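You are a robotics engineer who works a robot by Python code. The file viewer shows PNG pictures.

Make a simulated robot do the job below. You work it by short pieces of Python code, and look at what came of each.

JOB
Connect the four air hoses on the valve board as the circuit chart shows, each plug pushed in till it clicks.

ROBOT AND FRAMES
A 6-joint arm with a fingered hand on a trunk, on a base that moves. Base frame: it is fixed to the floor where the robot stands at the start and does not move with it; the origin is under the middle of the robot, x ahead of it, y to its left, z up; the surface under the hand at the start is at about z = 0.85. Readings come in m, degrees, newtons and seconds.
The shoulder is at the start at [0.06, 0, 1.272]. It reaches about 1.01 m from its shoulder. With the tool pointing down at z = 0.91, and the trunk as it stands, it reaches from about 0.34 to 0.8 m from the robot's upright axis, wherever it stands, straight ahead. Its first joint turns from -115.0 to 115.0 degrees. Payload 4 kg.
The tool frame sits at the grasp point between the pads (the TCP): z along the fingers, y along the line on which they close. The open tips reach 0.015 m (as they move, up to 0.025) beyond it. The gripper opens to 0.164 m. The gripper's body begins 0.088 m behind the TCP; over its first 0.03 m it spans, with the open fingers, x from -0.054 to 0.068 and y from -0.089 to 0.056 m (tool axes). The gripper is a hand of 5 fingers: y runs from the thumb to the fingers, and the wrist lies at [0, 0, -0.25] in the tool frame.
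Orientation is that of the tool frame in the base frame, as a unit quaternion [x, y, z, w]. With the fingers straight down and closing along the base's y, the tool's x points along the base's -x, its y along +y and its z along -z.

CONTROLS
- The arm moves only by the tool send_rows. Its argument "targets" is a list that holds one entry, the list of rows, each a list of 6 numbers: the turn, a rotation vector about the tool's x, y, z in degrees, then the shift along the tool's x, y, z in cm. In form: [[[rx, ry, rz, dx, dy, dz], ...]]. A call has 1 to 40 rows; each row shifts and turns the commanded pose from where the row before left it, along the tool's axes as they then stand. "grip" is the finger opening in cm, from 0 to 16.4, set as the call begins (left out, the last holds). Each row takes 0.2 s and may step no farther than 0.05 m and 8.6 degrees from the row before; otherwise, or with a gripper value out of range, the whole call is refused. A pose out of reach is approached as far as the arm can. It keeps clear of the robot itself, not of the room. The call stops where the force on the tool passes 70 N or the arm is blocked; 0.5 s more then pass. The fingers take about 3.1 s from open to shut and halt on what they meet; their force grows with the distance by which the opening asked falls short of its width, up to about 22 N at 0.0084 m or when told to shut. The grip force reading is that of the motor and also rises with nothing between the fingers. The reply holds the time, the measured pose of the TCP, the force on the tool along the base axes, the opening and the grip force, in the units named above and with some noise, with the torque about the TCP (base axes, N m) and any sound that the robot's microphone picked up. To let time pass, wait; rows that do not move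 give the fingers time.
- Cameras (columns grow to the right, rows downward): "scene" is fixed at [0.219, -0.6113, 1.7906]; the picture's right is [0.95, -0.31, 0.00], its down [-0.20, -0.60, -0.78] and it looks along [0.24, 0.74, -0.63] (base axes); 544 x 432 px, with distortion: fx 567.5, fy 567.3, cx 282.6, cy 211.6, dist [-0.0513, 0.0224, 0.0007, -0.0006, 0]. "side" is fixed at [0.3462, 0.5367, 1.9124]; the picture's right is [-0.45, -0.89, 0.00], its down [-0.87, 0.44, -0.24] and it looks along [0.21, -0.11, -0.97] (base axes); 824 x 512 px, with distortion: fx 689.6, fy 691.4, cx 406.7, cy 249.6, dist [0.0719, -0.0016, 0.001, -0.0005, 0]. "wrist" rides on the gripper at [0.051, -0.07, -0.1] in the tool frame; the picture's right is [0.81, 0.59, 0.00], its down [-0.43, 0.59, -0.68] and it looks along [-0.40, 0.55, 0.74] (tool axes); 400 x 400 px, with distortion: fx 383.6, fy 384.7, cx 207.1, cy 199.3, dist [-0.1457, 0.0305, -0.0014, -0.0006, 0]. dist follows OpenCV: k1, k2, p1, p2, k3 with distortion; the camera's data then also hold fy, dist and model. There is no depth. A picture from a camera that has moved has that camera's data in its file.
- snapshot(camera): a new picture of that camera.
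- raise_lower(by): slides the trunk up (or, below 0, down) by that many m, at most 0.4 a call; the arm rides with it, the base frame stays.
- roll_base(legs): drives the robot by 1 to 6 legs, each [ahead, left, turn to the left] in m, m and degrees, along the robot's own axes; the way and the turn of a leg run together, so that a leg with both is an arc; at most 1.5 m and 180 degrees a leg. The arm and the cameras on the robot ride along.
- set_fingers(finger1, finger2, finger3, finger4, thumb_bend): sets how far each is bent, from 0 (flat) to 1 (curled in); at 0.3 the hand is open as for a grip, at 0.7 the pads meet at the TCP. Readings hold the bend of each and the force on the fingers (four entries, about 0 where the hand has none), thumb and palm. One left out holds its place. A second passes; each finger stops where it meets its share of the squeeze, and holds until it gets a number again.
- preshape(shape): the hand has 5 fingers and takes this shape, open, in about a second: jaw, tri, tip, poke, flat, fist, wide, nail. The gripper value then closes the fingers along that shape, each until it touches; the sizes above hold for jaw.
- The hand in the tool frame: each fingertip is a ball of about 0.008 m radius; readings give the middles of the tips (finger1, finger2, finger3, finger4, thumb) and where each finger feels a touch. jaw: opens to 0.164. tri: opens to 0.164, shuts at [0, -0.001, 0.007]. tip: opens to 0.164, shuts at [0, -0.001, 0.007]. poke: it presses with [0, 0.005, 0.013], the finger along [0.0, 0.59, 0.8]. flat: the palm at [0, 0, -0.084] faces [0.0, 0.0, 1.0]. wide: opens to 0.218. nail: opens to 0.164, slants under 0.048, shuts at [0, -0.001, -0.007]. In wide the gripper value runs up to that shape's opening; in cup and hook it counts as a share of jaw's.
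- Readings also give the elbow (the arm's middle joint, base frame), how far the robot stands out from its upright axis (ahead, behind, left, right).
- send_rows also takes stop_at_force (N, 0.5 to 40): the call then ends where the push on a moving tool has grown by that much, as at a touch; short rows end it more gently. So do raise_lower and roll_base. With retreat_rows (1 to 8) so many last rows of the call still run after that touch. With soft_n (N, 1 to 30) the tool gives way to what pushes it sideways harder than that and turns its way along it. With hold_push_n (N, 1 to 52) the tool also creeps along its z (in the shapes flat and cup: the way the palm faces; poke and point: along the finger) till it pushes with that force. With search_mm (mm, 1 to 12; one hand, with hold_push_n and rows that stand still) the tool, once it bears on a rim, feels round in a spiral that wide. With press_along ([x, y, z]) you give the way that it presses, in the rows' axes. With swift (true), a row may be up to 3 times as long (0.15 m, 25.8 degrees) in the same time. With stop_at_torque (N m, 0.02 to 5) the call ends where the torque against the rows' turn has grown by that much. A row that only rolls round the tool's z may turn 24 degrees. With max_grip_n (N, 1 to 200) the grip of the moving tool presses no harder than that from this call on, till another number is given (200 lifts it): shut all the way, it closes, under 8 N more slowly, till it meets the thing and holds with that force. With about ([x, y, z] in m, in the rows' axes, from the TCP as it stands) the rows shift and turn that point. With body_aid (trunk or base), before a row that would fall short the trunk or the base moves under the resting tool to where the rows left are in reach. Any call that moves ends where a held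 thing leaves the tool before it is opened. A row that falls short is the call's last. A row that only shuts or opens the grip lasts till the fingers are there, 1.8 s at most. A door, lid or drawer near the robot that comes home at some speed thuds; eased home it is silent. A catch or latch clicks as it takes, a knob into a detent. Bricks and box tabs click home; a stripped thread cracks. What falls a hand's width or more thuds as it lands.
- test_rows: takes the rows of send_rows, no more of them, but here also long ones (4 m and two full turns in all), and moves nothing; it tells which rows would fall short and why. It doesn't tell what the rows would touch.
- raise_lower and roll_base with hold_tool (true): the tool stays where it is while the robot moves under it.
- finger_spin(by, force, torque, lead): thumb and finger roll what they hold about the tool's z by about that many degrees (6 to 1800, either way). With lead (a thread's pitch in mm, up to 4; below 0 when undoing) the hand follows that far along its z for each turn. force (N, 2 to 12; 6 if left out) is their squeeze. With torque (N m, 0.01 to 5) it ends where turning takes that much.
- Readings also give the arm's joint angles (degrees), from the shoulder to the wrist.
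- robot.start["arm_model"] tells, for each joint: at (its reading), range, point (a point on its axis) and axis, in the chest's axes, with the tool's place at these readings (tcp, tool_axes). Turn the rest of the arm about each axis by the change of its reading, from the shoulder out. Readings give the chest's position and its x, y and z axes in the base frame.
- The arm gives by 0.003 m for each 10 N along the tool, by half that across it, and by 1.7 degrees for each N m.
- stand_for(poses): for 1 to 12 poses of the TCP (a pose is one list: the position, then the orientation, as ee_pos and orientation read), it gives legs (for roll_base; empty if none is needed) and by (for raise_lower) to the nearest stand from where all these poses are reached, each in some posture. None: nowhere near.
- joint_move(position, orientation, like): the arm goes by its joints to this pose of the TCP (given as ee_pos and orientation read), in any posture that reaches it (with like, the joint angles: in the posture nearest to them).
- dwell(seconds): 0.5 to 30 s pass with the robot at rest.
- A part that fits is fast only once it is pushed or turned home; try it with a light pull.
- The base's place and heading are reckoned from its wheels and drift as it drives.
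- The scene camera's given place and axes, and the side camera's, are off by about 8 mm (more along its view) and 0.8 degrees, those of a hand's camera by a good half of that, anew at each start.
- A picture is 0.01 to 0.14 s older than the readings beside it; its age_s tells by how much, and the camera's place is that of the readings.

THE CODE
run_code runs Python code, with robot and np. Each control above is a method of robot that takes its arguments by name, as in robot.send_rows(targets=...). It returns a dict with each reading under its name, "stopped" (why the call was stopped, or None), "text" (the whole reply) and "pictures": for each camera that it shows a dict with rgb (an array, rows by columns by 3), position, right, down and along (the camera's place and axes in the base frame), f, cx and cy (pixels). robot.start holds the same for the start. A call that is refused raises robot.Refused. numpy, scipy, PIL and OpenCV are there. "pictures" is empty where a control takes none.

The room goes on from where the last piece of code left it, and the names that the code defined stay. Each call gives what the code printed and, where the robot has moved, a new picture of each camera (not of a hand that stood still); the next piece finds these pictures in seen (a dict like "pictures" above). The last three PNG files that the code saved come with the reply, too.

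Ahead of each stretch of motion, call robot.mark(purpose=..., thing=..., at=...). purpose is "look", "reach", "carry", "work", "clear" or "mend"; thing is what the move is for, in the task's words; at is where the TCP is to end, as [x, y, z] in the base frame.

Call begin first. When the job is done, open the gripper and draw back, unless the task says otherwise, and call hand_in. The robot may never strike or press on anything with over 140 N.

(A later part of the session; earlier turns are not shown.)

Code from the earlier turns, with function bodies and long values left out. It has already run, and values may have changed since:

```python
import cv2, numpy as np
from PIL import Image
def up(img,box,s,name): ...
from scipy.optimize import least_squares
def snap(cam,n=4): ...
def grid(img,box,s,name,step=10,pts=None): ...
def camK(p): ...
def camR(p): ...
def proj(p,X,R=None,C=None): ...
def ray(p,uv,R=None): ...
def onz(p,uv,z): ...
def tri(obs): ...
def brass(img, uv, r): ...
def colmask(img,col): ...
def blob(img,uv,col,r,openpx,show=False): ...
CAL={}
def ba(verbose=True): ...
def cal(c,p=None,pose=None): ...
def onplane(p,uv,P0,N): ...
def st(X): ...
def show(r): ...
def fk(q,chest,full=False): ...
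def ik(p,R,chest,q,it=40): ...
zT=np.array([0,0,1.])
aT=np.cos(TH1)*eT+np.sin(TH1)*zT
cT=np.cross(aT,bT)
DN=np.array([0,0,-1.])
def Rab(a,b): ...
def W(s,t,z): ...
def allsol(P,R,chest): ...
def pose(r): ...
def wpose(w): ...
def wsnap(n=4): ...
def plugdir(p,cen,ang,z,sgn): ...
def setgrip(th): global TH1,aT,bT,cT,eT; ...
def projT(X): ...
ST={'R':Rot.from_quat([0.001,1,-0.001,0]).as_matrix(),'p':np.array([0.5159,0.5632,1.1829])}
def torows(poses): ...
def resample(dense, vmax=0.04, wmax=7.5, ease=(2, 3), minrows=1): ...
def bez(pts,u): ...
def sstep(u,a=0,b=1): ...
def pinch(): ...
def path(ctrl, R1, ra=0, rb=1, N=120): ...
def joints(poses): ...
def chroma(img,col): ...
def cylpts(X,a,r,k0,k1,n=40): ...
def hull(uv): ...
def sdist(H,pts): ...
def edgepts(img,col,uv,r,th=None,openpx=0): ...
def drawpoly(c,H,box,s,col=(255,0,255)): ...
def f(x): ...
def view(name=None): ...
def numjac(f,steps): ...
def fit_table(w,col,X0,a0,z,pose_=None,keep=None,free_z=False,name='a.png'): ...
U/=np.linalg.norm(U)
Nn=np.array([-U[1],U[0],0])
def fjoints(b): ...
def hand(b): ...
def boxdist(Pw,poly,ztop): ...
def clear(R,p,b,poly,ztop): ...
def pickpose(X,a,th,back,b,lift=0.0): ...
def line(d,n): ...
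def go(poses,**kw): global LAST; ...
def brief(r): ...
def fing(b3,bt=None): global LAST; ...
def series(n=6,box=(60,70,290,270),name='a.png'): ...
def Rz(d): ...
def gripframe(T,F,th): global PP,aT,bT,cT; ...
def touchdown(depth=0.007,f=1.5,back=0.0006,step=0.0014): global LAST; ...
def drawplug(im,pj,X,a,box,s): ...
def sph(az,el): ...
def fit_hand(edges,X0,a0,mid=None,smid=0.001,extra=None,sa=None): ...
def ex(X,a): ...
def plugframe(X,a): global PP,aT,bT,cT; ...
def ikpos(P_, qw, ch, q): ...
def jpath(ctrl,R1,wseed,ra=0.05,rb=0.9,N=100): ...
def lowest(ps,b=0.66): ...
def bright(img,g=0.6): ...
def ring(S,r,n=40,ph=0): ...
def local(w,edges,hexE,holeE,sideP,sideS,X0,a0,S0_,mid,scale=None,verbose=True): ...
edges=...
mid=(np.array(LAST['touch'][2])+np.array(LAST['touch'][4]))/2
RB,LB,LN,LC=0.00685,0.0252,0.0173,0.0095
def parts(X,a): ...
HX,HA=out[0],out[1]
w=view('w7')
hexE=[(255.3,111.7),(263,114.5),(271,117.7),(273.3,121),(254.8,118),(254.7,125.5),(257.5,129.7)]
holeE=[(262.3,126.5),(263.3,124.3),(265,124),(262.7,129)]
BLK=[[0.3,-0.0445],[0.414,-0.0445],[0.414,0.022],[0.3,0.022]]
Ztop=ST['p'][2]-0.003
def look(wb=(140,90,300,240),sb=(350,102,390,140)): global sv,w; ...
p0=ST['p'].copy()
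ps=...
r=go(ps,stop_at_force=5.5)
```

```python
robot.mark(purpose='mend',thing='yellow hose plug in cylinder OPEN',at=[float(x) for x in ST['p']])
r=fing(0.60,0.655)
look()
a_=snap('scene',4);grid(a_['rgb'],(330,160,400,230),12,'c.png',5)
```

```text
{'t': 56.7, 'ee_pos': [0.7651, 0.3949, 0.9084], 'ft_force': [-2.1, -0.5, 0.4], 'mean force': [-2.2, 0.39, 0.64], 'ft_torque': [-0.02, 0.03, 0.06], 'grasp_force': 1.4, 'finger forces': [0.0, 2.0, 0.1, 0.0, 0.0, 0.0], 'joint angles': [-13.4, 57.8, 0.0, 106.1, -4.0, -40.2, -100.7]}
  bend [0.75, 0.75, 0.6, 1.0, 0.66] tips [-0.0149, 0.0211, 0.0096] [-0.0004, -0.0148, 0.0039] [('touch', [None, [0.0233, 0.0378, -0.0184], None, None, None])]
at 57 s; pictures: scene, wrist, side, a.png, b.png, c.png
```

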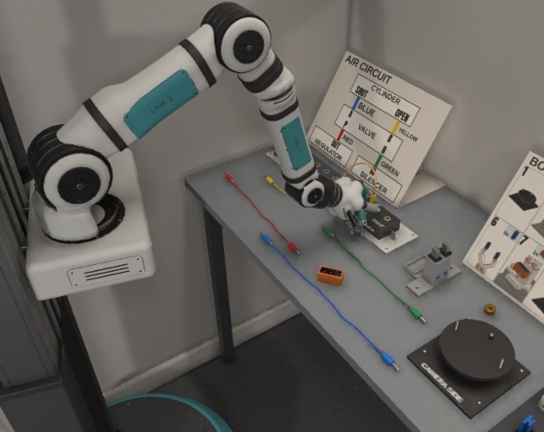

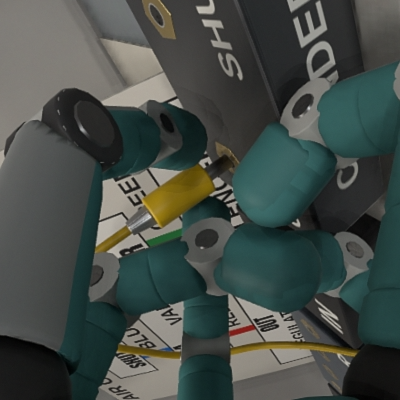

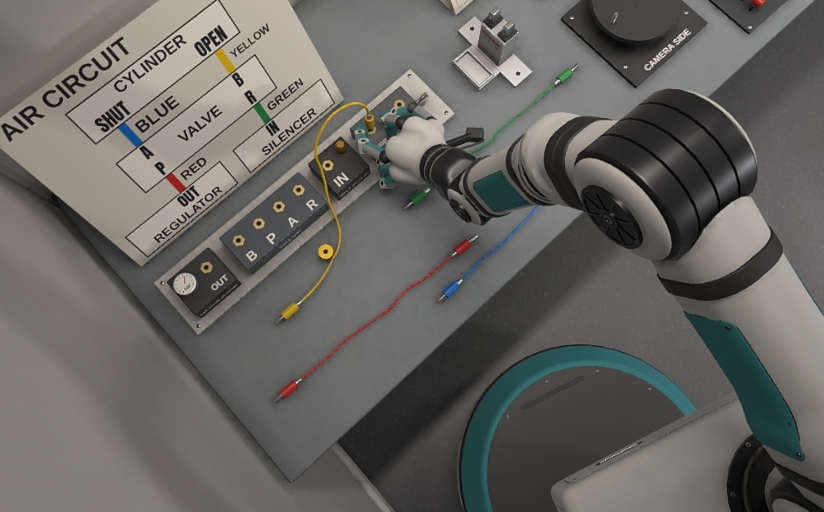

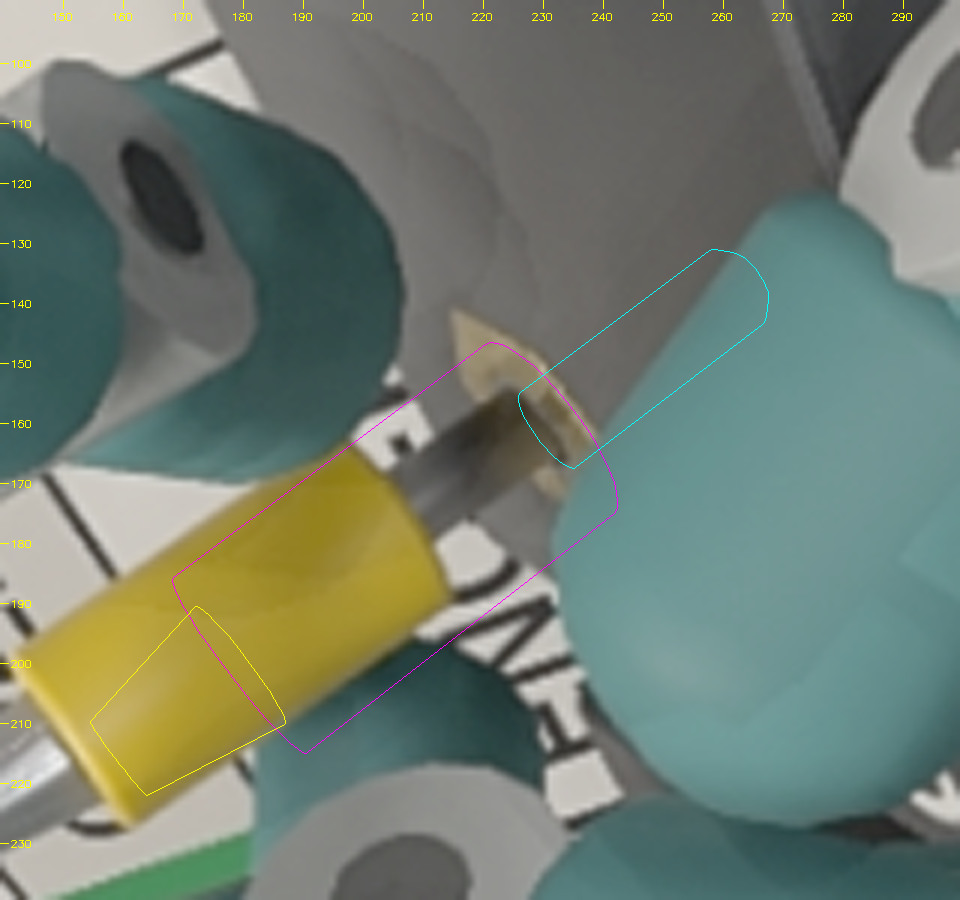

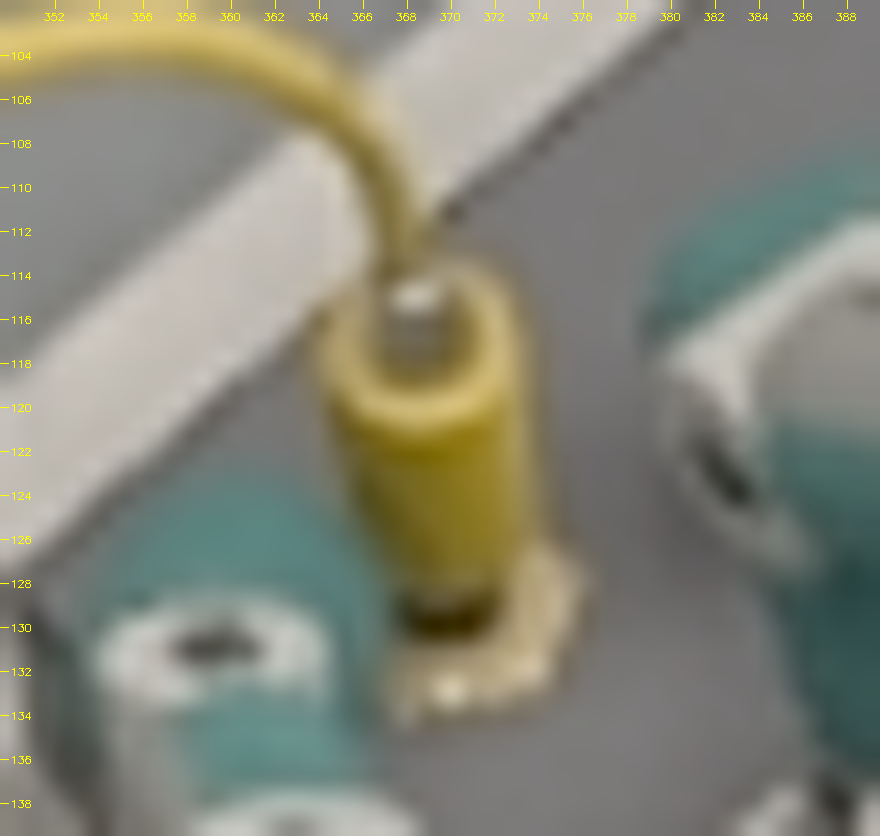

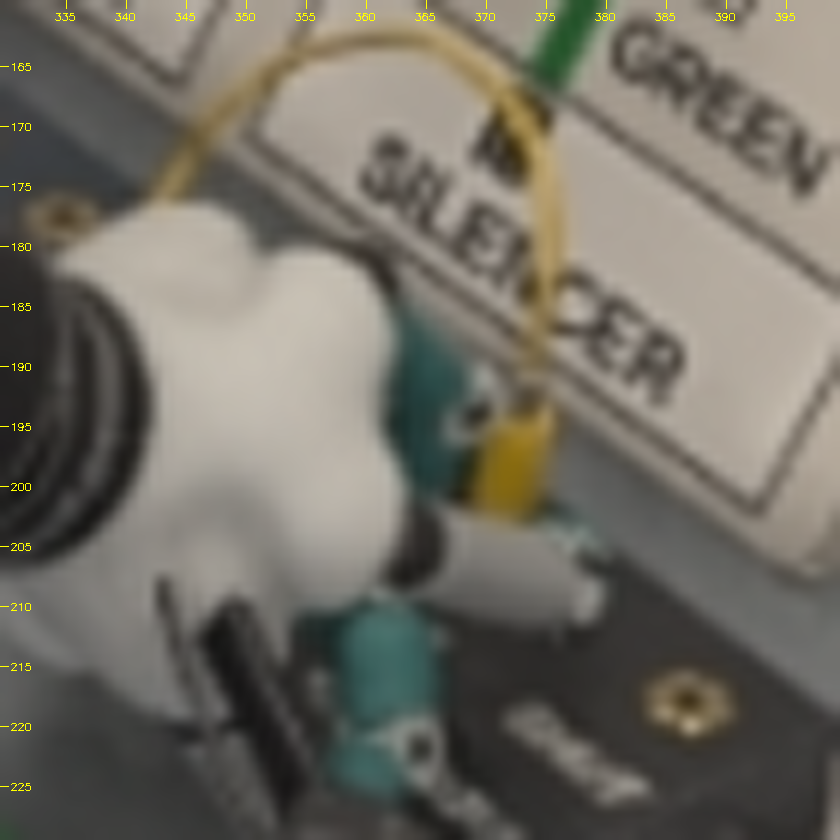

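```python
HOLE={'OPEN':np.array([0.7761,0.4082,0.8921])}
def fit_socketed(w,edges,H,d0=0.0055):
    c=cal('wrist',w,w['est'])
    def f(x):
        a=np.array([0,0,-1.])+x[1]*U+x[2]*Nn;a/=np.linalg.norm(a);Hh=H+x[3:6];X=Hh-a*(LB/2+LN-x[0]);P_=parts(X,a)
        return np.concatenate([sdist(hull(proj(c,P_[n])),E)/0.6 for n,E in edges.items() if n!='hole']+[(proj(c,Hh)[0]-edges['hole'])/0.7,x[3:6]/0.001,[x[1]/0.08]])
    stp=[1e-4,3e-3,3e-3,1e-4,1e-4,1e-4];s=least_squares(f,[d0,0,0,0,0,0],x_scale=np.array(stp)*10,loss='soft_l1',jac=numjac(f,stp));print('depth',s.x[0].round(4),'nose dir U,N deg',np.degrees(s.x[1:3]).round(1),'dH',s.x[3:].round(4),np.abs(s.fun).mean().round(2));return s.x
fit_socketed(w,{'body':[(141.5,198),(150,192),(165,181),(197.5,164),(203,168.5),(209,177),(214.7,189),(205,196.5),(185,211),(170,221.5),(161,227.7),(150,213)],'nose':[(204,167),(212,161.5),(220,156),(213,178),(224,171)],'hole':np.array([227.5,161.3])},HOLE['OPEN'])
Tc,Fc=np.array([0,-0.008,0.0025]),np.array([-0.0085,0.0115,0.0075]);print(np.linalg.norm(Fc-Tc))
gripframe(Tc,Fc,48);R_=Rab(DN,Nn);print(aT,cT,R_@cT,R_@zT)
ledge=HOLE['OPEN']+[0,0,LB+LN-0.0055]
tgt=ledge+[0,0,0.0075]+0.005*U+0.0008*Nn
ps=resample(path([pinch()+[0,0,0.012]-0.003*Nn,tgt],R_),vmax=0.01,wmax=5,ease=(1,1));print(len(ps))
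for R,p in ps:
    t_=p+np.array([[0,-0.0148,0.0039],[-0.0149,0.0211,0.008]])@R.T-HOLE['OPEN'];print((np.c_[t_@U,t_@Nn,t_[:,2]]*1e3).round(1).tolist(),min(clear(R,p,0.665,BLK,0.892)[k] for k in('f1','f2')))
```

```text
depth 0.0063 nose dir U,N deg [-1.5 -4.3] dH [ 0.0009 -0.0001 -0.0004] 0.58
0.021851773383412158
[0.6813 0.1115 0.7234] [ 0.389  -0.8924 -0.2288] [ 0.2814 -0.9596  0.    ] [ 0.5607  0.4029 -0.7234]
6
[[23.9, -7.0, 17.1], [-14.5, -0.7, 20.6]] 1.8
[[23.8, -6.1, 22.4], [-15.0, -2.1, 25.6]] 3.5
[[23.4, -4.3, 28.1], [-15.5, -2.5, 31.2]] 7.6
[[22.9, -1.4, 34.2], [-16.1, -1.9, 37.3]] 14.1
[[22.1, 2.4, 40.8], [-16.7, -0.3, 43.9]] 22.3
[[21.7, 4.7, 44.2], [-17.1, 0.9, 47.4]] 26.7
at 57 s; pictures: none, as the robot has not moved
```

```python
tgt=ledge+[0,0,0.007]+0.005*U+0.002*Nn
ps=resample(path([pinch()+[0,0,0.012]-0.003*Nn,tgt],R_),vmax=0.01,wmax=5,ease=(1,1))
robot.mark(purpose='mend',thing='yellow hose plug in cylinder OPEN',at=[float(x) for x in ps[-1][1]])
r=go(ps)
r=robot.set_fingers(thumb_bend=0.685);LAST=r;brief(r)
r=go(line(-0.0045*U,2))
look(wb=(140,80,300,240))
```

```text
{'t': 58.3, 'ee_pos': [0.7762, 0.3958, 0.94], 'ft_force': [-0.6, 0.0, 0.1], 'ft_torque': [0.01, 0.0, -0.01], 'grasp_force': 0.1, 'finger forces': [0.1, 0.0, 0.0, 0.0, 0.1, 0.1], 'joint angles': [-7.5, 51.9, 0.0, 99.4, -60.6, -22.2, -62.0]}
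  bend [0.75, 0.75, 0.6, 1.0, 0.66] tips [-0.0167, 0.0229, 0.0072] [-0.0004, -0.0148, 0.0039] []
read-cmd mm [ 0.5 -2.5  3. ] deg [-0.1   0.06  0.22]
{'t': 59.2, 'ee_pos': [0.7758, 0.3961, 0.9397], 'ft_force': [0.1, 0.6, -0.2], 'mean force': [0.19, 0.04, 0.25], 'ft_torque': [0.01, 0.01, 0.01], 'grasp_force': 0.0, 'finger forces': [0.0, 0.0, 0.0, 0.1, 0.0, 0.1], 'joint angles': [-7.5, 52.0, 0.0, 99.4, -60.6, -22.3, -62.1]}
  bend [0.75, 0.75, 0.6, 1.0, 0.7] tips [-0.0167, 0.0229, 0.0072] [0.0, -0.0093, 0.0053] []
{'t': 60.0, 'ee_pos': [0.7728, 0.4027, 0.938], 'ft_force': [-0.2, -0.3, 0.3], 'ft_torque': [0.0, 0.01, 0.03], 'grasp_force': 0.0, 'finger forces': [0.1, 0.0, 0.0, 0.0, 0.1, 0.0], 'joint angles': [-8.0, 51.9, 0.0, 99.6, -59.5, -22.1, -62.8]}
  bend [0.75, 0.75, 0.6, 1.0, 0.7] tips [-0.0167, 0.0229, 0.0072] [0.0, -0.0093, 0.0053] []
read-cmd mm [-1.7  0.   1. ] deg [-0.1   0.06  0.22]
at 60 s; pictures: scene, wrist, side, a.png, b.png
```

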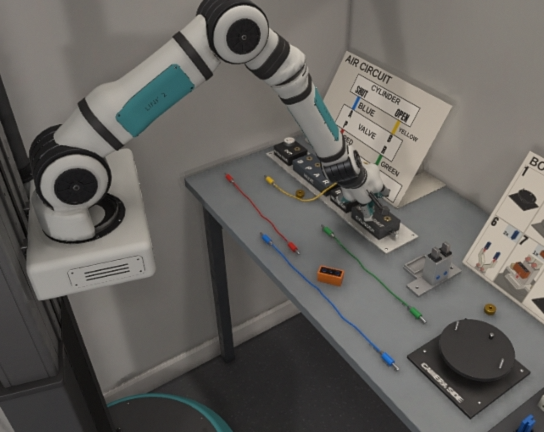

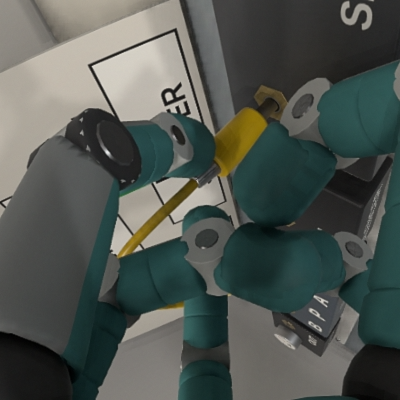

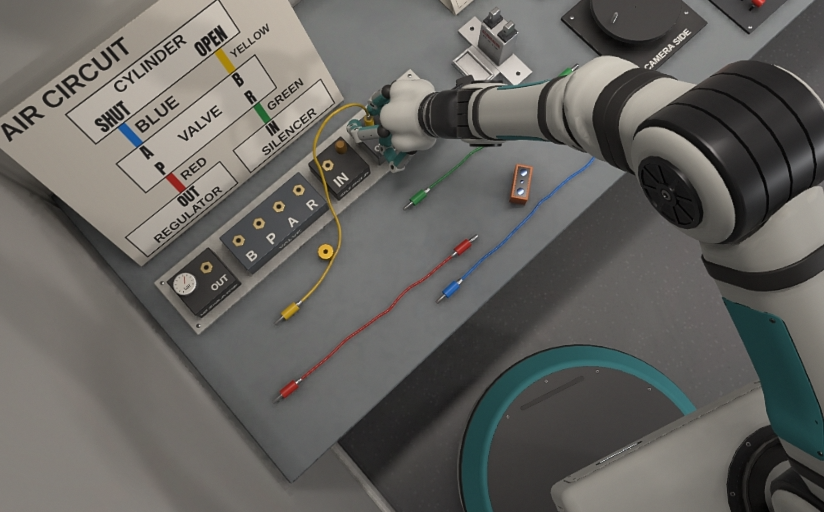

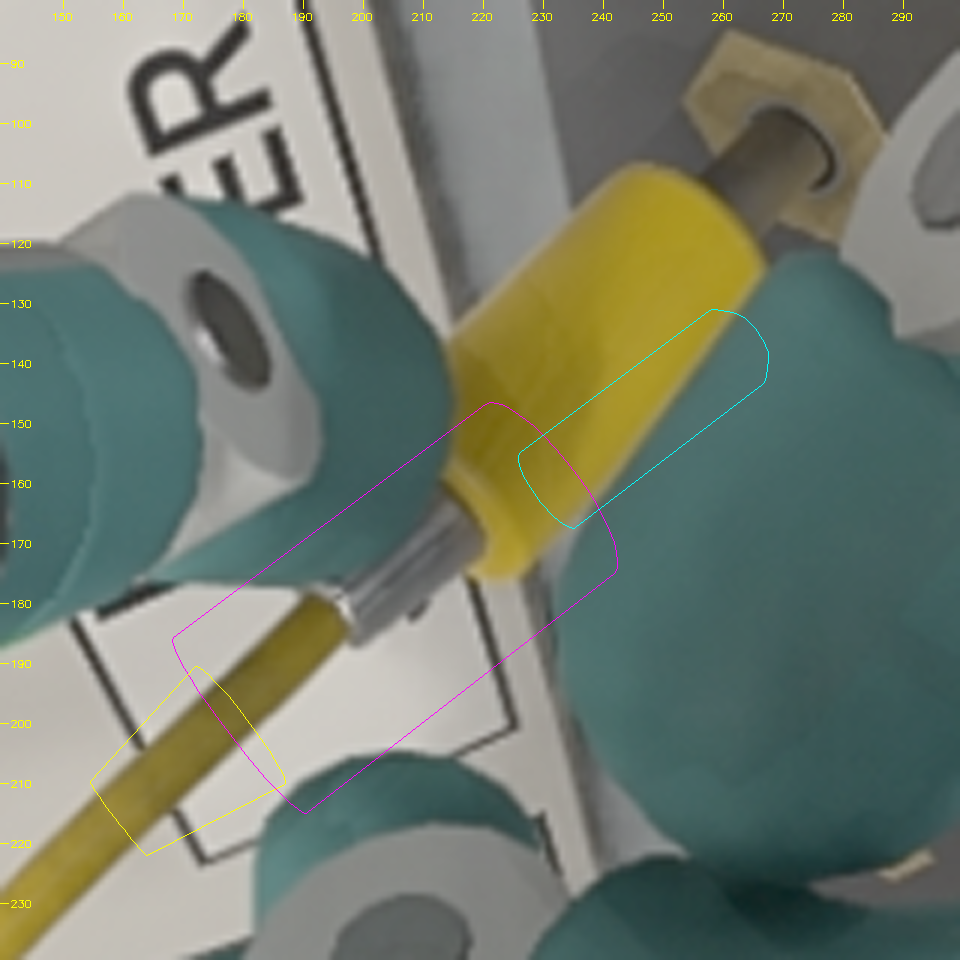

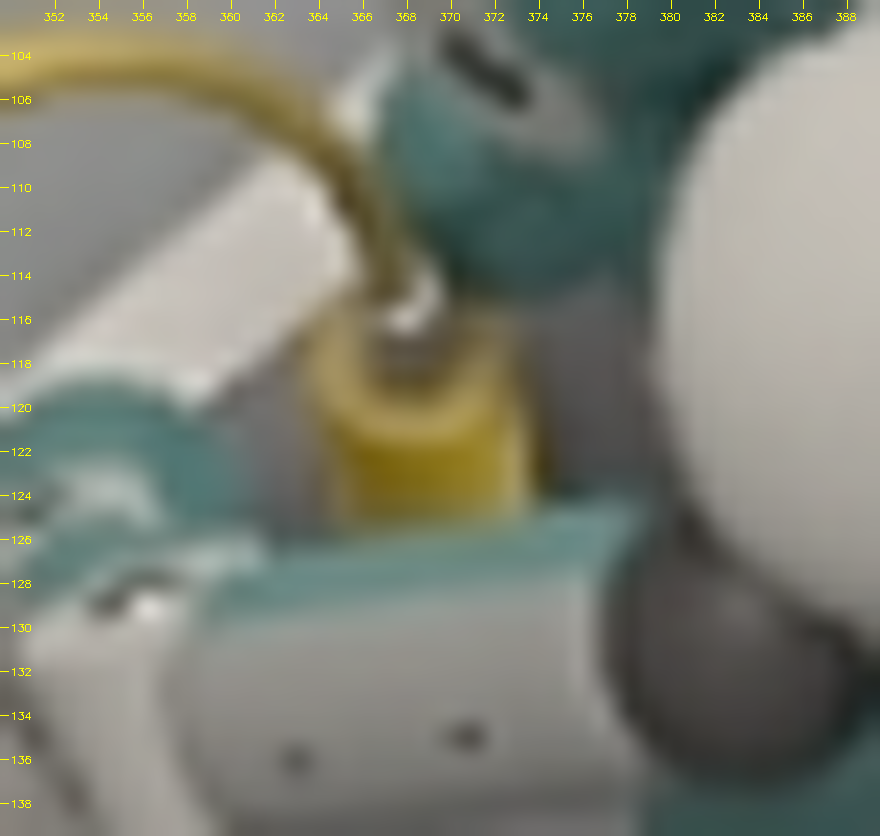

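```python
x=fit_socketed(w,{'body':[(215,134),(225,124),(238,111),(244,107),(250,107),(257,110.5),(263,117),(267,124),(252,143),(240,158),(229,171),(224,175.7),(219,175.5)],'collar':[(199,187),(206,182),(214,177),(194,178.7)],'nose':[(256,108),(262,101.5),(267,118.5),(274,112)],'hole':np.array([271.3,104.3])},HOLE['OPEN'])
Rt,pt=w['est'];a=np.array([0,0,-1.])+x[1]*U+x[2]*Nn;a/=np.linalg.norm(a);L0=HOLE['OPEN']+x[3:6]-a*(LB+LN-x[0])
def UNZ(d): d=np.atleast_2d(d);return (np.c_[d@U,d@Nn,d[:,2]]*1e3).round(1)
print('tips rel ledge',UNZ(pt+np.array([LAST['fingertips'][4],LAST['fingertips'][2],[-0.0085,0.0115,0.0075]])@Rt.T-L0),'ledge rel hole',UNZ(L0-HOLE['OPEN']-x[3:6]))
```

```text
depth 0.0072 nose dir U,N deg [ 3.3 -5.5] dH [ 0.0003  0.0001 -0.0003] 0.93
tips rel ledge [[ 13.8   0.3   7.7]
 [-21.9  -2.3  14.1]
 [ -8.6  -2.2   9.5]] ledge rel hole [[-2.   3.4 35.1]]
at 60 s; pictures: none, as the robot has not moved
```

```python
r=robot.set_fingers(finger3=0.8);LAST=r;brief(r)
if min(r['finger forces'][2],r['finger forces'][4])<3:
    r=robot.dwell(seconds=0.5);LAST=r;brief(r)
look(wb=(140,80,300,240))
```

```text
{'t': 61.3, 'ee_pos': [0.7729, 0.4028, 0.9381], 'ft_force': [-0.2, 1.3, 0.5], 'mean force': [0.1, -0.25, 0.02], 'ft_torque': [0.01, -0.01, 0.0], 'grasp_force': 3.6, 'finger forces': [0.0, 0.0, 3.4, 0.0, 3.2, 0.1], 'joint angles': [-8.0, 51.9, 0.0, 99.6, -59.5, -22.1, -62.8]}
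  bend [0.75, 0.75, 0.72, 1.0, 0.69] tips [-0.0035, 0.0058, 0.0012] [-0.0009, -0.0116, 0.0048] [('touch', [None, None, [-0.004, 0.0008, 0.0032], None, [-0.0001, -0.0045, 0.0061]])]
at 61 s; pictures: scene, wrist, side, a.png, b.png
```

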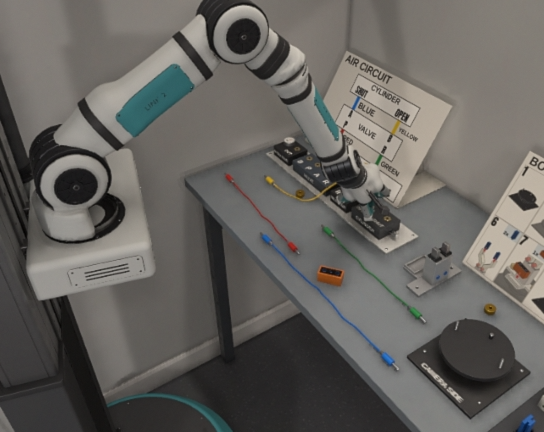

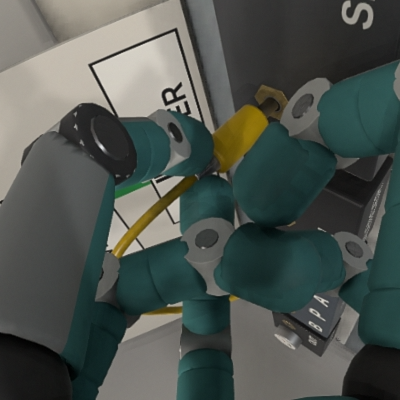

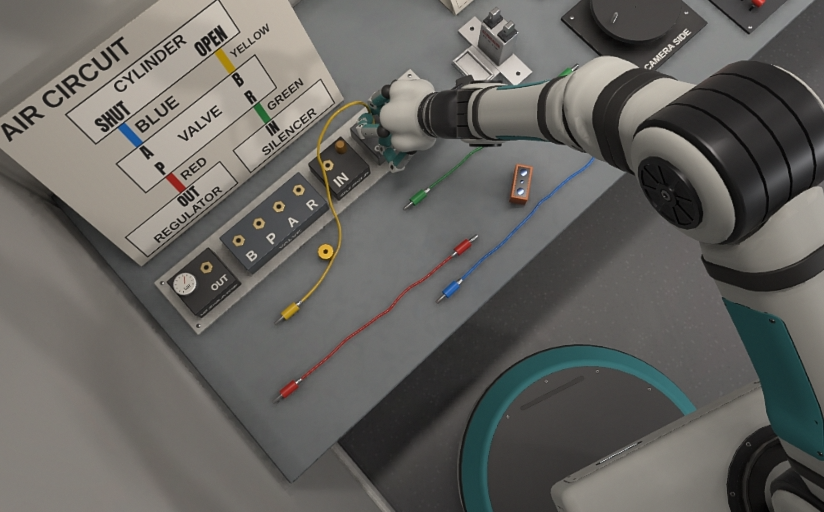

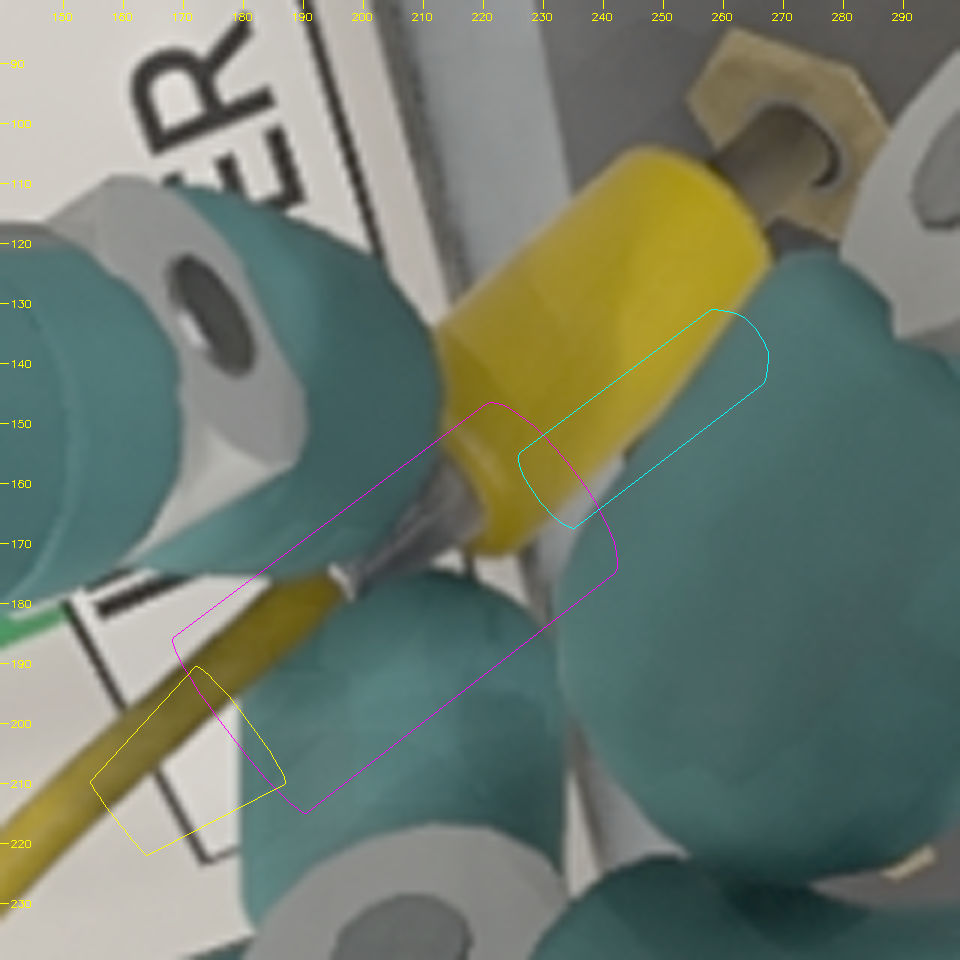

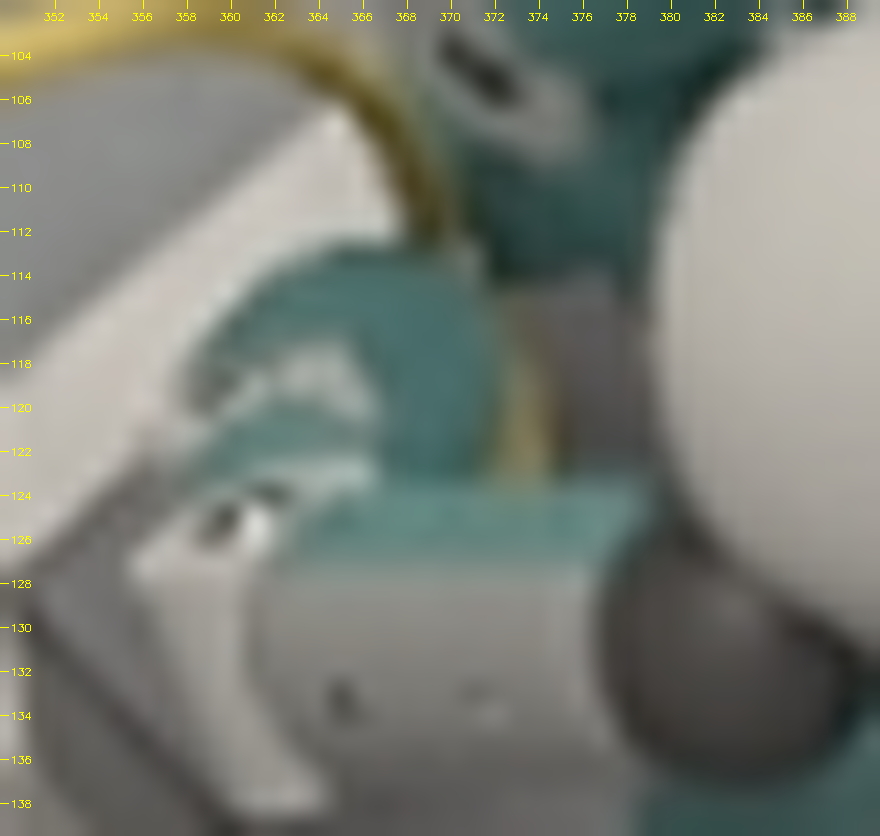

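```python
x=fit_socketed(w,{'body':[(212.5,133),(225,121.5),(238,109),(244,104.3),(250,104),(257,107),(264,113.5),(268.5,122),(252,145),(240,157.5),(229,168.5),(224,172),(219,171.7)],'collar':[(206,176),(214,172),(194,174.5)],'nose':[(257,106),(262,101),(269,117),(275,111.5)],'hole':np.array([271.8,104.0])},HOLE['OPEN'])
Rt,pt=w['est'];a=np.array([0,0,-1.])+x[1]*U+x[2]*Nn;a/=np.linalg.norm(a);H=HOLE['OPEN']+x[3:6];L0=H-a*(LB+LN-x[0])
mid=(np.array(LAST['touch'][2])+np.array(LAST['touch'][4]))/2
print('tips,mid rel ledge',UNZ(pt+np.array([LAST['fingertips'][4],LAST['fingertips'][2],mid])@Rt.T-L0),'ledge rel hole',UNZ(L0-H),'mid rel hole',UNZ(pt+Rt@mid-H))
```

```text
depth 0.0057 nose dir U,N deg [-7.4 -0.2] dH [ 0.0004  0.0009 -0.0011] 0.79
tips,mid rel ledge [[ 9.6  4.4  8.2]
 [-6.1 -4.  10.7]
 [ 0.5  0.7  8. ]] ledge rel hole [[ 4.7  0.1 36.5]] mid rel hole [[ 5.2  0.8 44.6]]
at 61 s; pictures: none, as the robot has not moved
```

```python
p0=ST['p'].copy();sh=-0.0045*U-0.0005*Nn
ps=[(ST['R'],p0+sh*0.55),(ST['R'],p0+sh-[0,0,0.0005])]+[(ST['R'],p0+sh-[0,0,d]) for d in np.arange(0.002,0.0181,0.002)]
robot.mark(purpose='work',thing='yellow hose plug into cylinder OPEN',at=[float(x) for x in ps[-1][1]])
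r=go(ps,stop_at_force=10);print('sank',(p0[2]-ST['p'][2])*1e3);print(r['text'])
look(wb=(140,80,300,240))
```

```text
{'t': 63.8, 'stopped': "stopped in row 10: the force on the tool changed by as much as was asked; the commanded pose now lies on the row's line, as far along as the tool got", 'ee_pos': [0.7725, 0.4058, 0.9325], 'ft_force': [-1.9, -0.4, 1.0], 'ft_torque': [0.03, -0.01, 0.01], 'grasp_force': 3.7, 'finger forces': [0.1, 0.0, 4.4, 0.1, 4.2, 0.0], 'joint angles': [-8.4, 52.8, 0.0, 99.5, -56.6, -22.5, -65.5]}
  bend [0.75, 0.75, 0.73, 1.0, 0.68] tips [-0.004, 0.0066, 0.0004] [0.0004, -0.0117, 0.0036] [('touch', [None, None, [-0.0033, 0.0008, 0.0038], None, [-0.0005, -0.0044, 0.0056]])]
read-cmd mm [-0.2 -1.   0.5] deg [ 0.03 -0.28  0.23]
sank 5.05829529802615
t: 63.8
ee_pos: [0.7725, 0.4058, 0.9325]
orientation: [-0.357, 0.856, 0.085, 0.364]
ft_force: [-1.9, -0.4, 1.0]
ft_torque: [0.03, -0.01, 0.01]
finger_gap: 0.0295
grasp_force: 3.7
shape: fingers
bend: [0.75, 0.75, 0.73, 1.0, 0.68]
finger forces: [0.1, 0.0, 4.4, 0.1, 4.2, 0.0]
fingertips: [[0.0261, -0.0075, -0.0325], [0.0163, 0.0217, -0.0319], [-0.004, 0.0066, 0.0004], [0.0197, 0.0066, -0.0468], [0.0004, -0.0117, 0.0036]]
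touch: [-, -, [-0.0033, 0.0008, 0.0038], -, [-0.0005, -0.0044, 0.0056]]
joint angles: [-8.4, 52.8, 0.0, 99.5, -56.6, -22.5, -65.5]
elbow: [0.4088, 0.2711, 1.4545]
joints allow a turn about the tool's z of: [230.0, -110.0]
trunk travel left (down, up): [-0.8, 0.19]
robot x, y, heading: [0.0471, 0.225, 0.0]
stands out: [0.751, 0.329, 0.311, 0.309]
chest position: [0.0512, 0.2287, 1.272]
chest axes: [[1.0, -0.0017, -0.0017], [0.0017, 1.0, -0.0012], [0.0017, 0.0012, 1.0]]
stopped in row 10: the force on the tool changed by as much as was asked; the commanded pose now lies on the row's line, as far along as the tool got
at 64 s; pictures: scene, wrist, side, a.png, b.png
```

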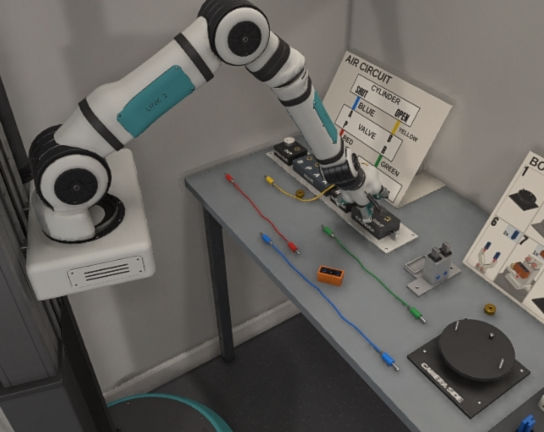

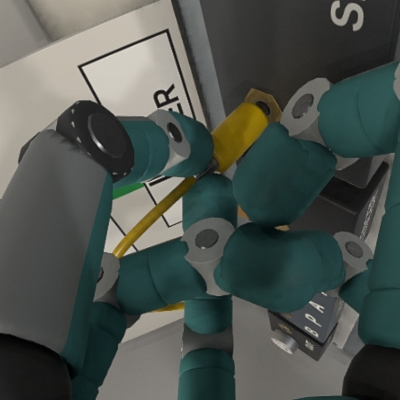

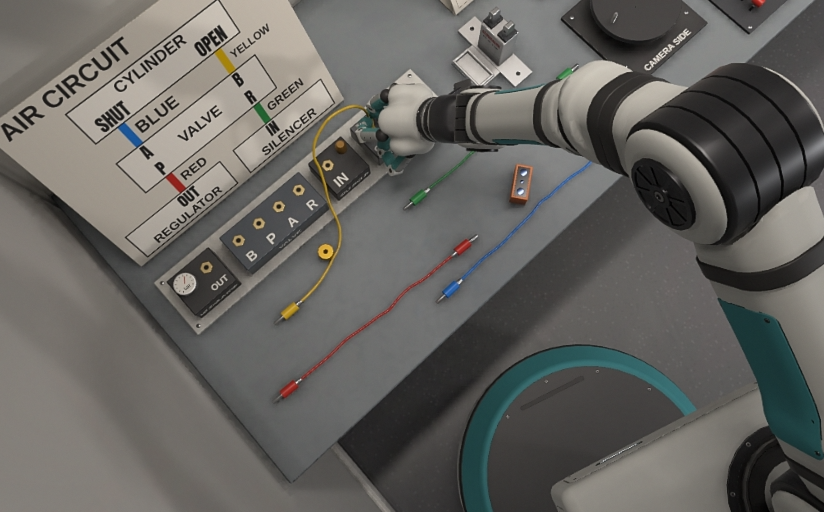

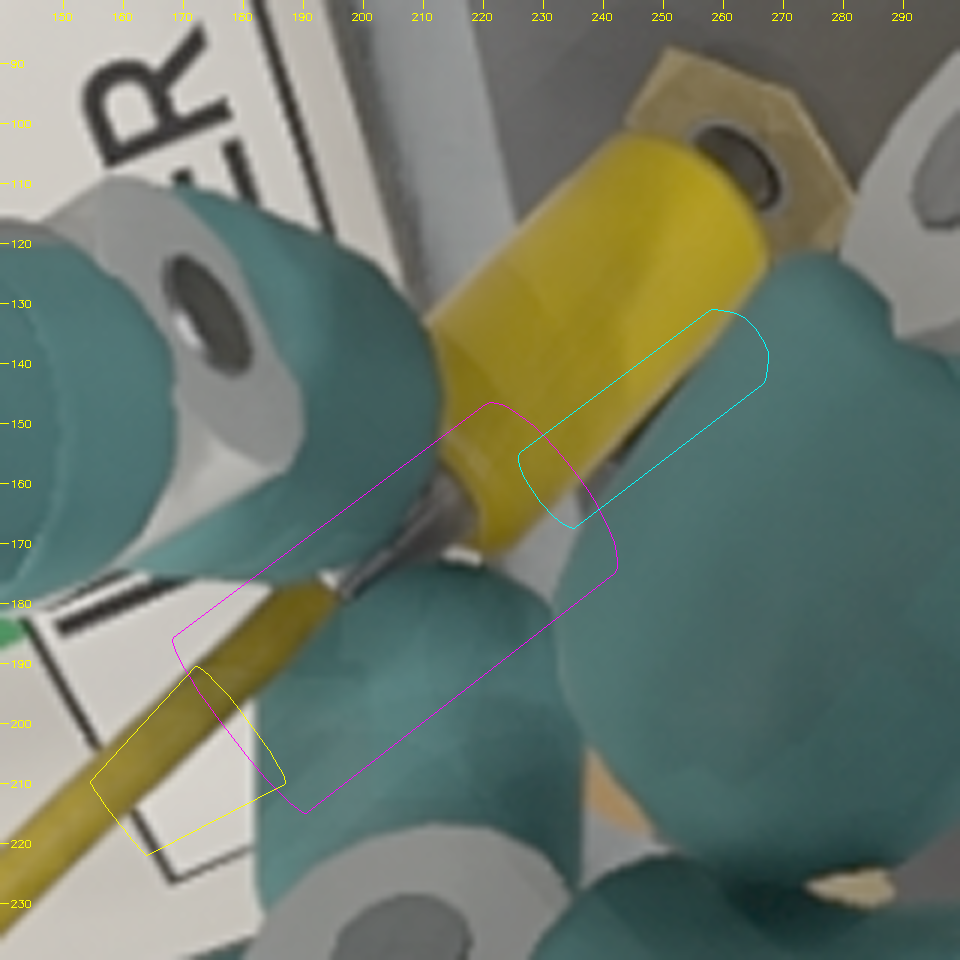

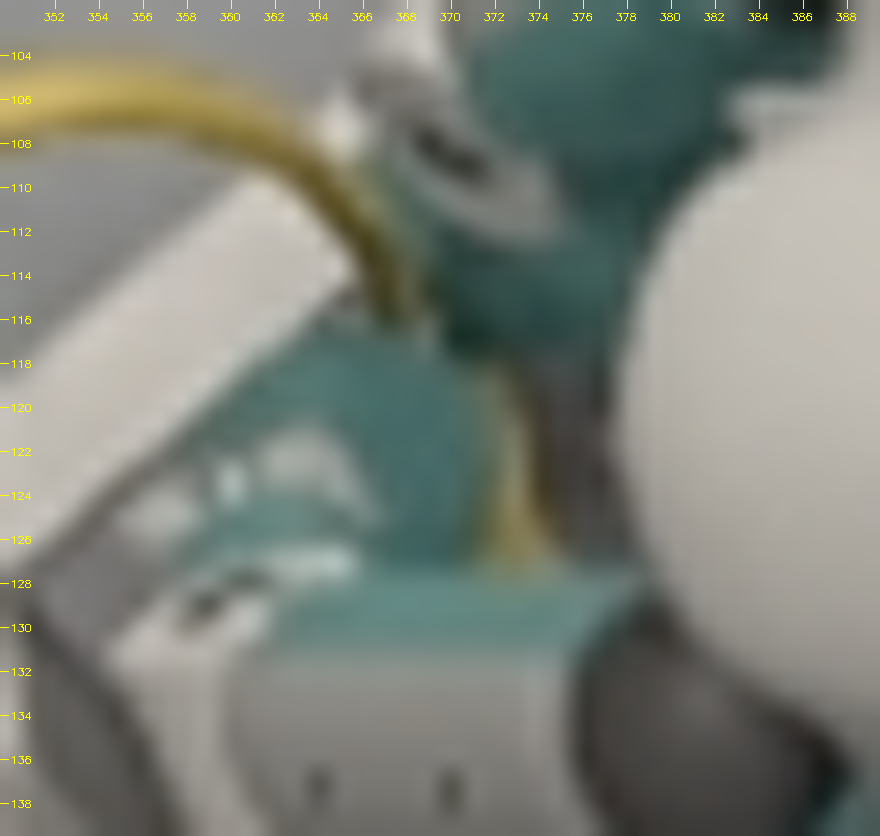

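```python
def FU(r=None):
    r=r or LAST;f=np.array(r.get('mean force') or r['ft_force']);return np.array([f@U,f@Nn,f[2]]).round(1)
def push(d,n,**kw):
    d=d[0]*U*1e-3+d[1]*Nn*1e-3+np.array([0,0,d[2]*1e-3]);ps=line(d,n);ps+=[ps[-1]]*2
    r=go(ps,**kw);print('F (U,N,z)',FU(r));return r
r=push((0,-4,-6),4)
look(wb=(140,80,300,240))
```

```text
{'t': 65.5, 'ee_pos': [0.7706, 0.4044, 0.9292], 'ft_force': [-1.0, -0.4, 6.4], 'mean force': [0.53, -0.86, 8.15], 'ft_torque': [0.03, 0.0, -0.02], 'grasp_force': 6.1, 'finger forces': [0.1, 0.0, 5.7, 0.0, 5.4, 0.0], 'joint angles': [-8.4, 53.1, 0.0, 99.7, -56.5, -22.8, -65.6]}
  bend [0.75, 0.75, 0.73, 1.0, 0.68] tips [-0.0031, 0.0049, 0.0002] [-0.0005, -0.0132, 0.0046] [('touch', [None, None, [-0.0008, 0.0016, 0.0059], None, [-0.0002, -0.0065, 0.006]])]
read-cmd mm [ 1.7 -1.3  3.2] deg [ 0.21 -0.05  0.18]
F (U,N,z) [1.  0.3 8.2]
at 66 s; pictures: scene, wrist, side, a.png, b.png
```

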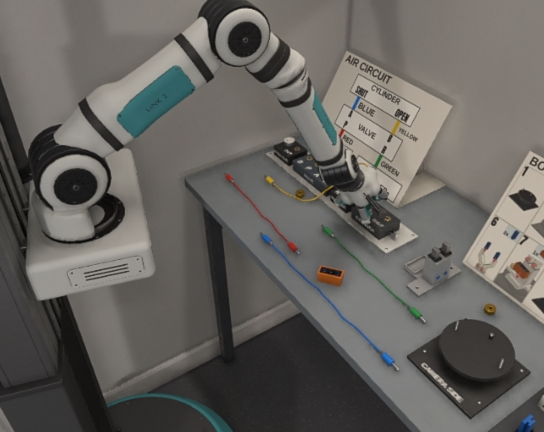

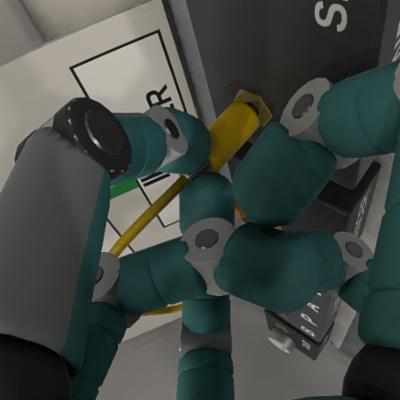

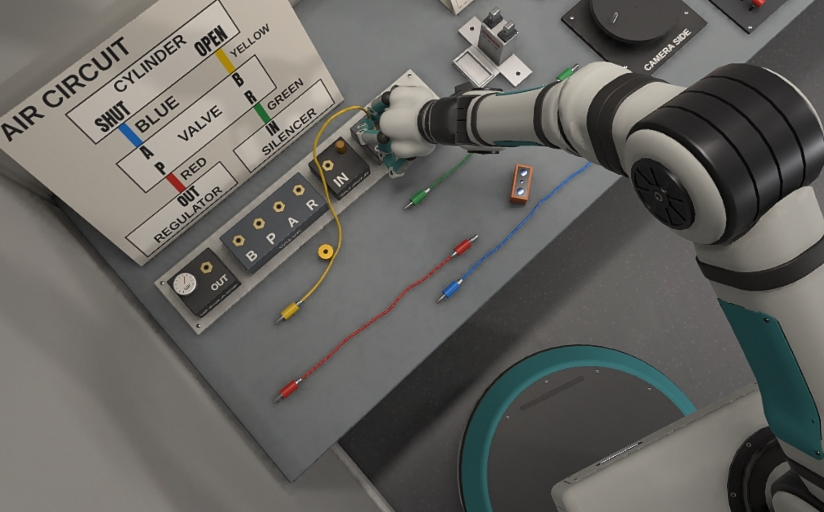

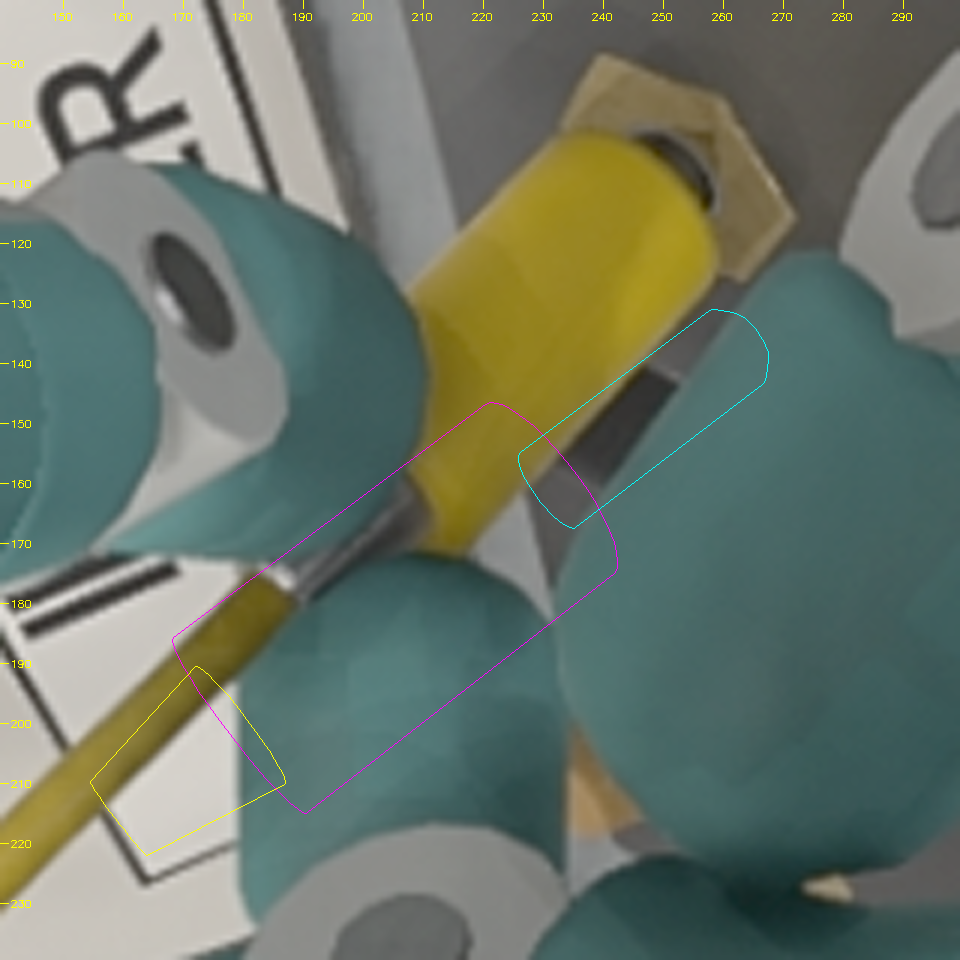

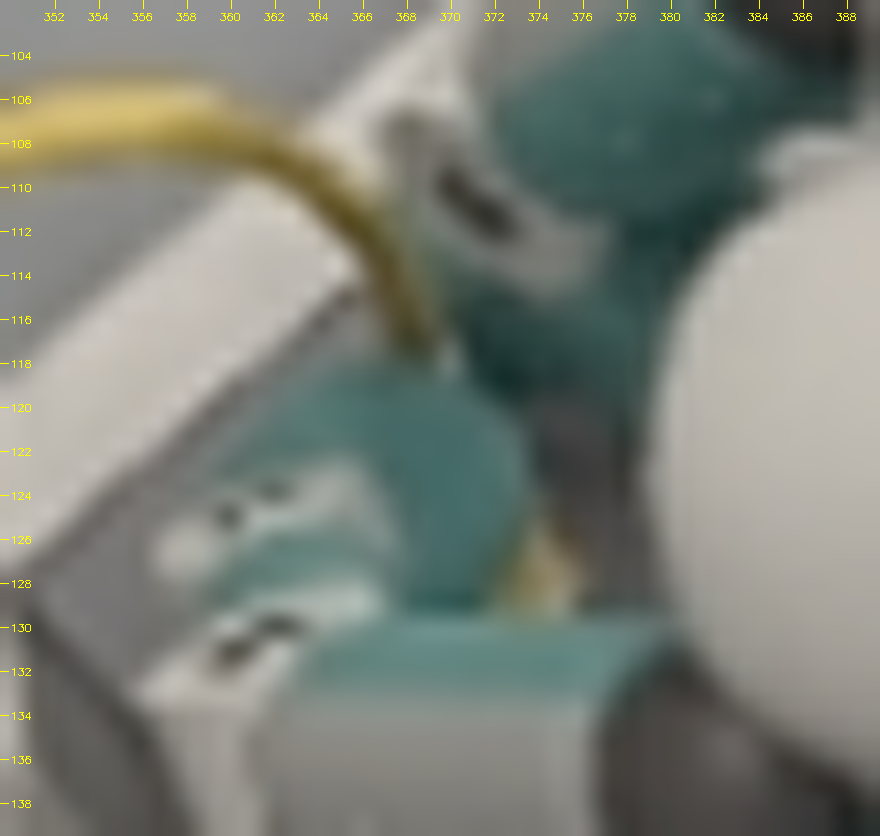

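```python
r=push((0.6,-2,-6),4)
print(r['text'])
look(wb=(140,80,300,240))
```

```text
{'t': 66.9, 'ee_pos': [0.7685, 0.4015, 0.9242], 'ft_force': [1.6, -1.8, 10.5], 'mean force': [1.85, -2.07, 10.42], 'ft_torque': [-0.03, -0.09, 0.01], 'grasp_force': 8.8, 'finger forces': [0.1, 0.1, 6.8, 0.0, 10.5, 0.0], 'joint angles': [-8.2, 53.6, 0.0, 99.8, -55.2, -23.3, -67.1]}
  bend [0.75, 0.75, 0.72, 1.0, 0.69] tips [-0.0041, 0.0066, 0.0014] [0.0, -0.0087, 0.0051] [('touch', [None, None, [-0.0054, 0.0029, 0.0068], None, [-0.0004, -0.0051, 0.0079]]), ('heard', 'snap')]
read-cmd mm [ 1.4 -3.1  4.2] deg [ 0.18 -0.1   0.32]
F (U,N,z) [ 2.5  1.2 10.4]
t: 66.9
ee_pos: [0.7685, 0.4015, 0.9242]
orientation: [-0.357, 0.856, 0.087, 0.363]
ft_force: [1.6, -1.8, 10.5]
mean force: [1.85, -2.07, 10.42]
ft_torque: [-0.03, -0.09, 0.01]
finger_gap: 0.0299
grasp_force: 8.8
shape: fingers
bend: [0.75, 0.75, 0.72, 1.0, 0.69]
finger forces: [0.1, 0.1, 6.8, 0.0, 10.5, 0.0]
fingertips: [[0.0261, -0.0075, -0.0325], [0.0163, 0.0217, -0.0319], [-0.0041, 0.0066, 0.0014], [0.0197, 0.0066, -0.0468], [0.0, -0.0087, 0.0051]]
touch: [-, -, [-0.0054, 0.0029, 0.0068], -, [-0.0004, -0.0051, 0.0079]]
joint angles: [-8.2, 53.6, 0.0, 99.8, -55.2, -23.3, -67.1]
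elbow: [0.4132, 0.2695, 1.4486]
joints allow a turn about the tool's z of: [240.0, -100.0]
trunk travel left (down, up): [-0.8, 0.19]
robot x, y, heading: [0.0472, 0.225, 0.0]
stands out: [0.745, 0.329, 0.311, 0.309]
chest position: [0.0501, 0.2266, 1.272]
chest axes: [[1.0, -0.0018, -0.0012], [0.0018, 1.0, -0.0008], [0.0012, 0.0008, 1.0]]
heard: snap
at 67 s; pictures: scene, wrist, side, a.png, b.png
```

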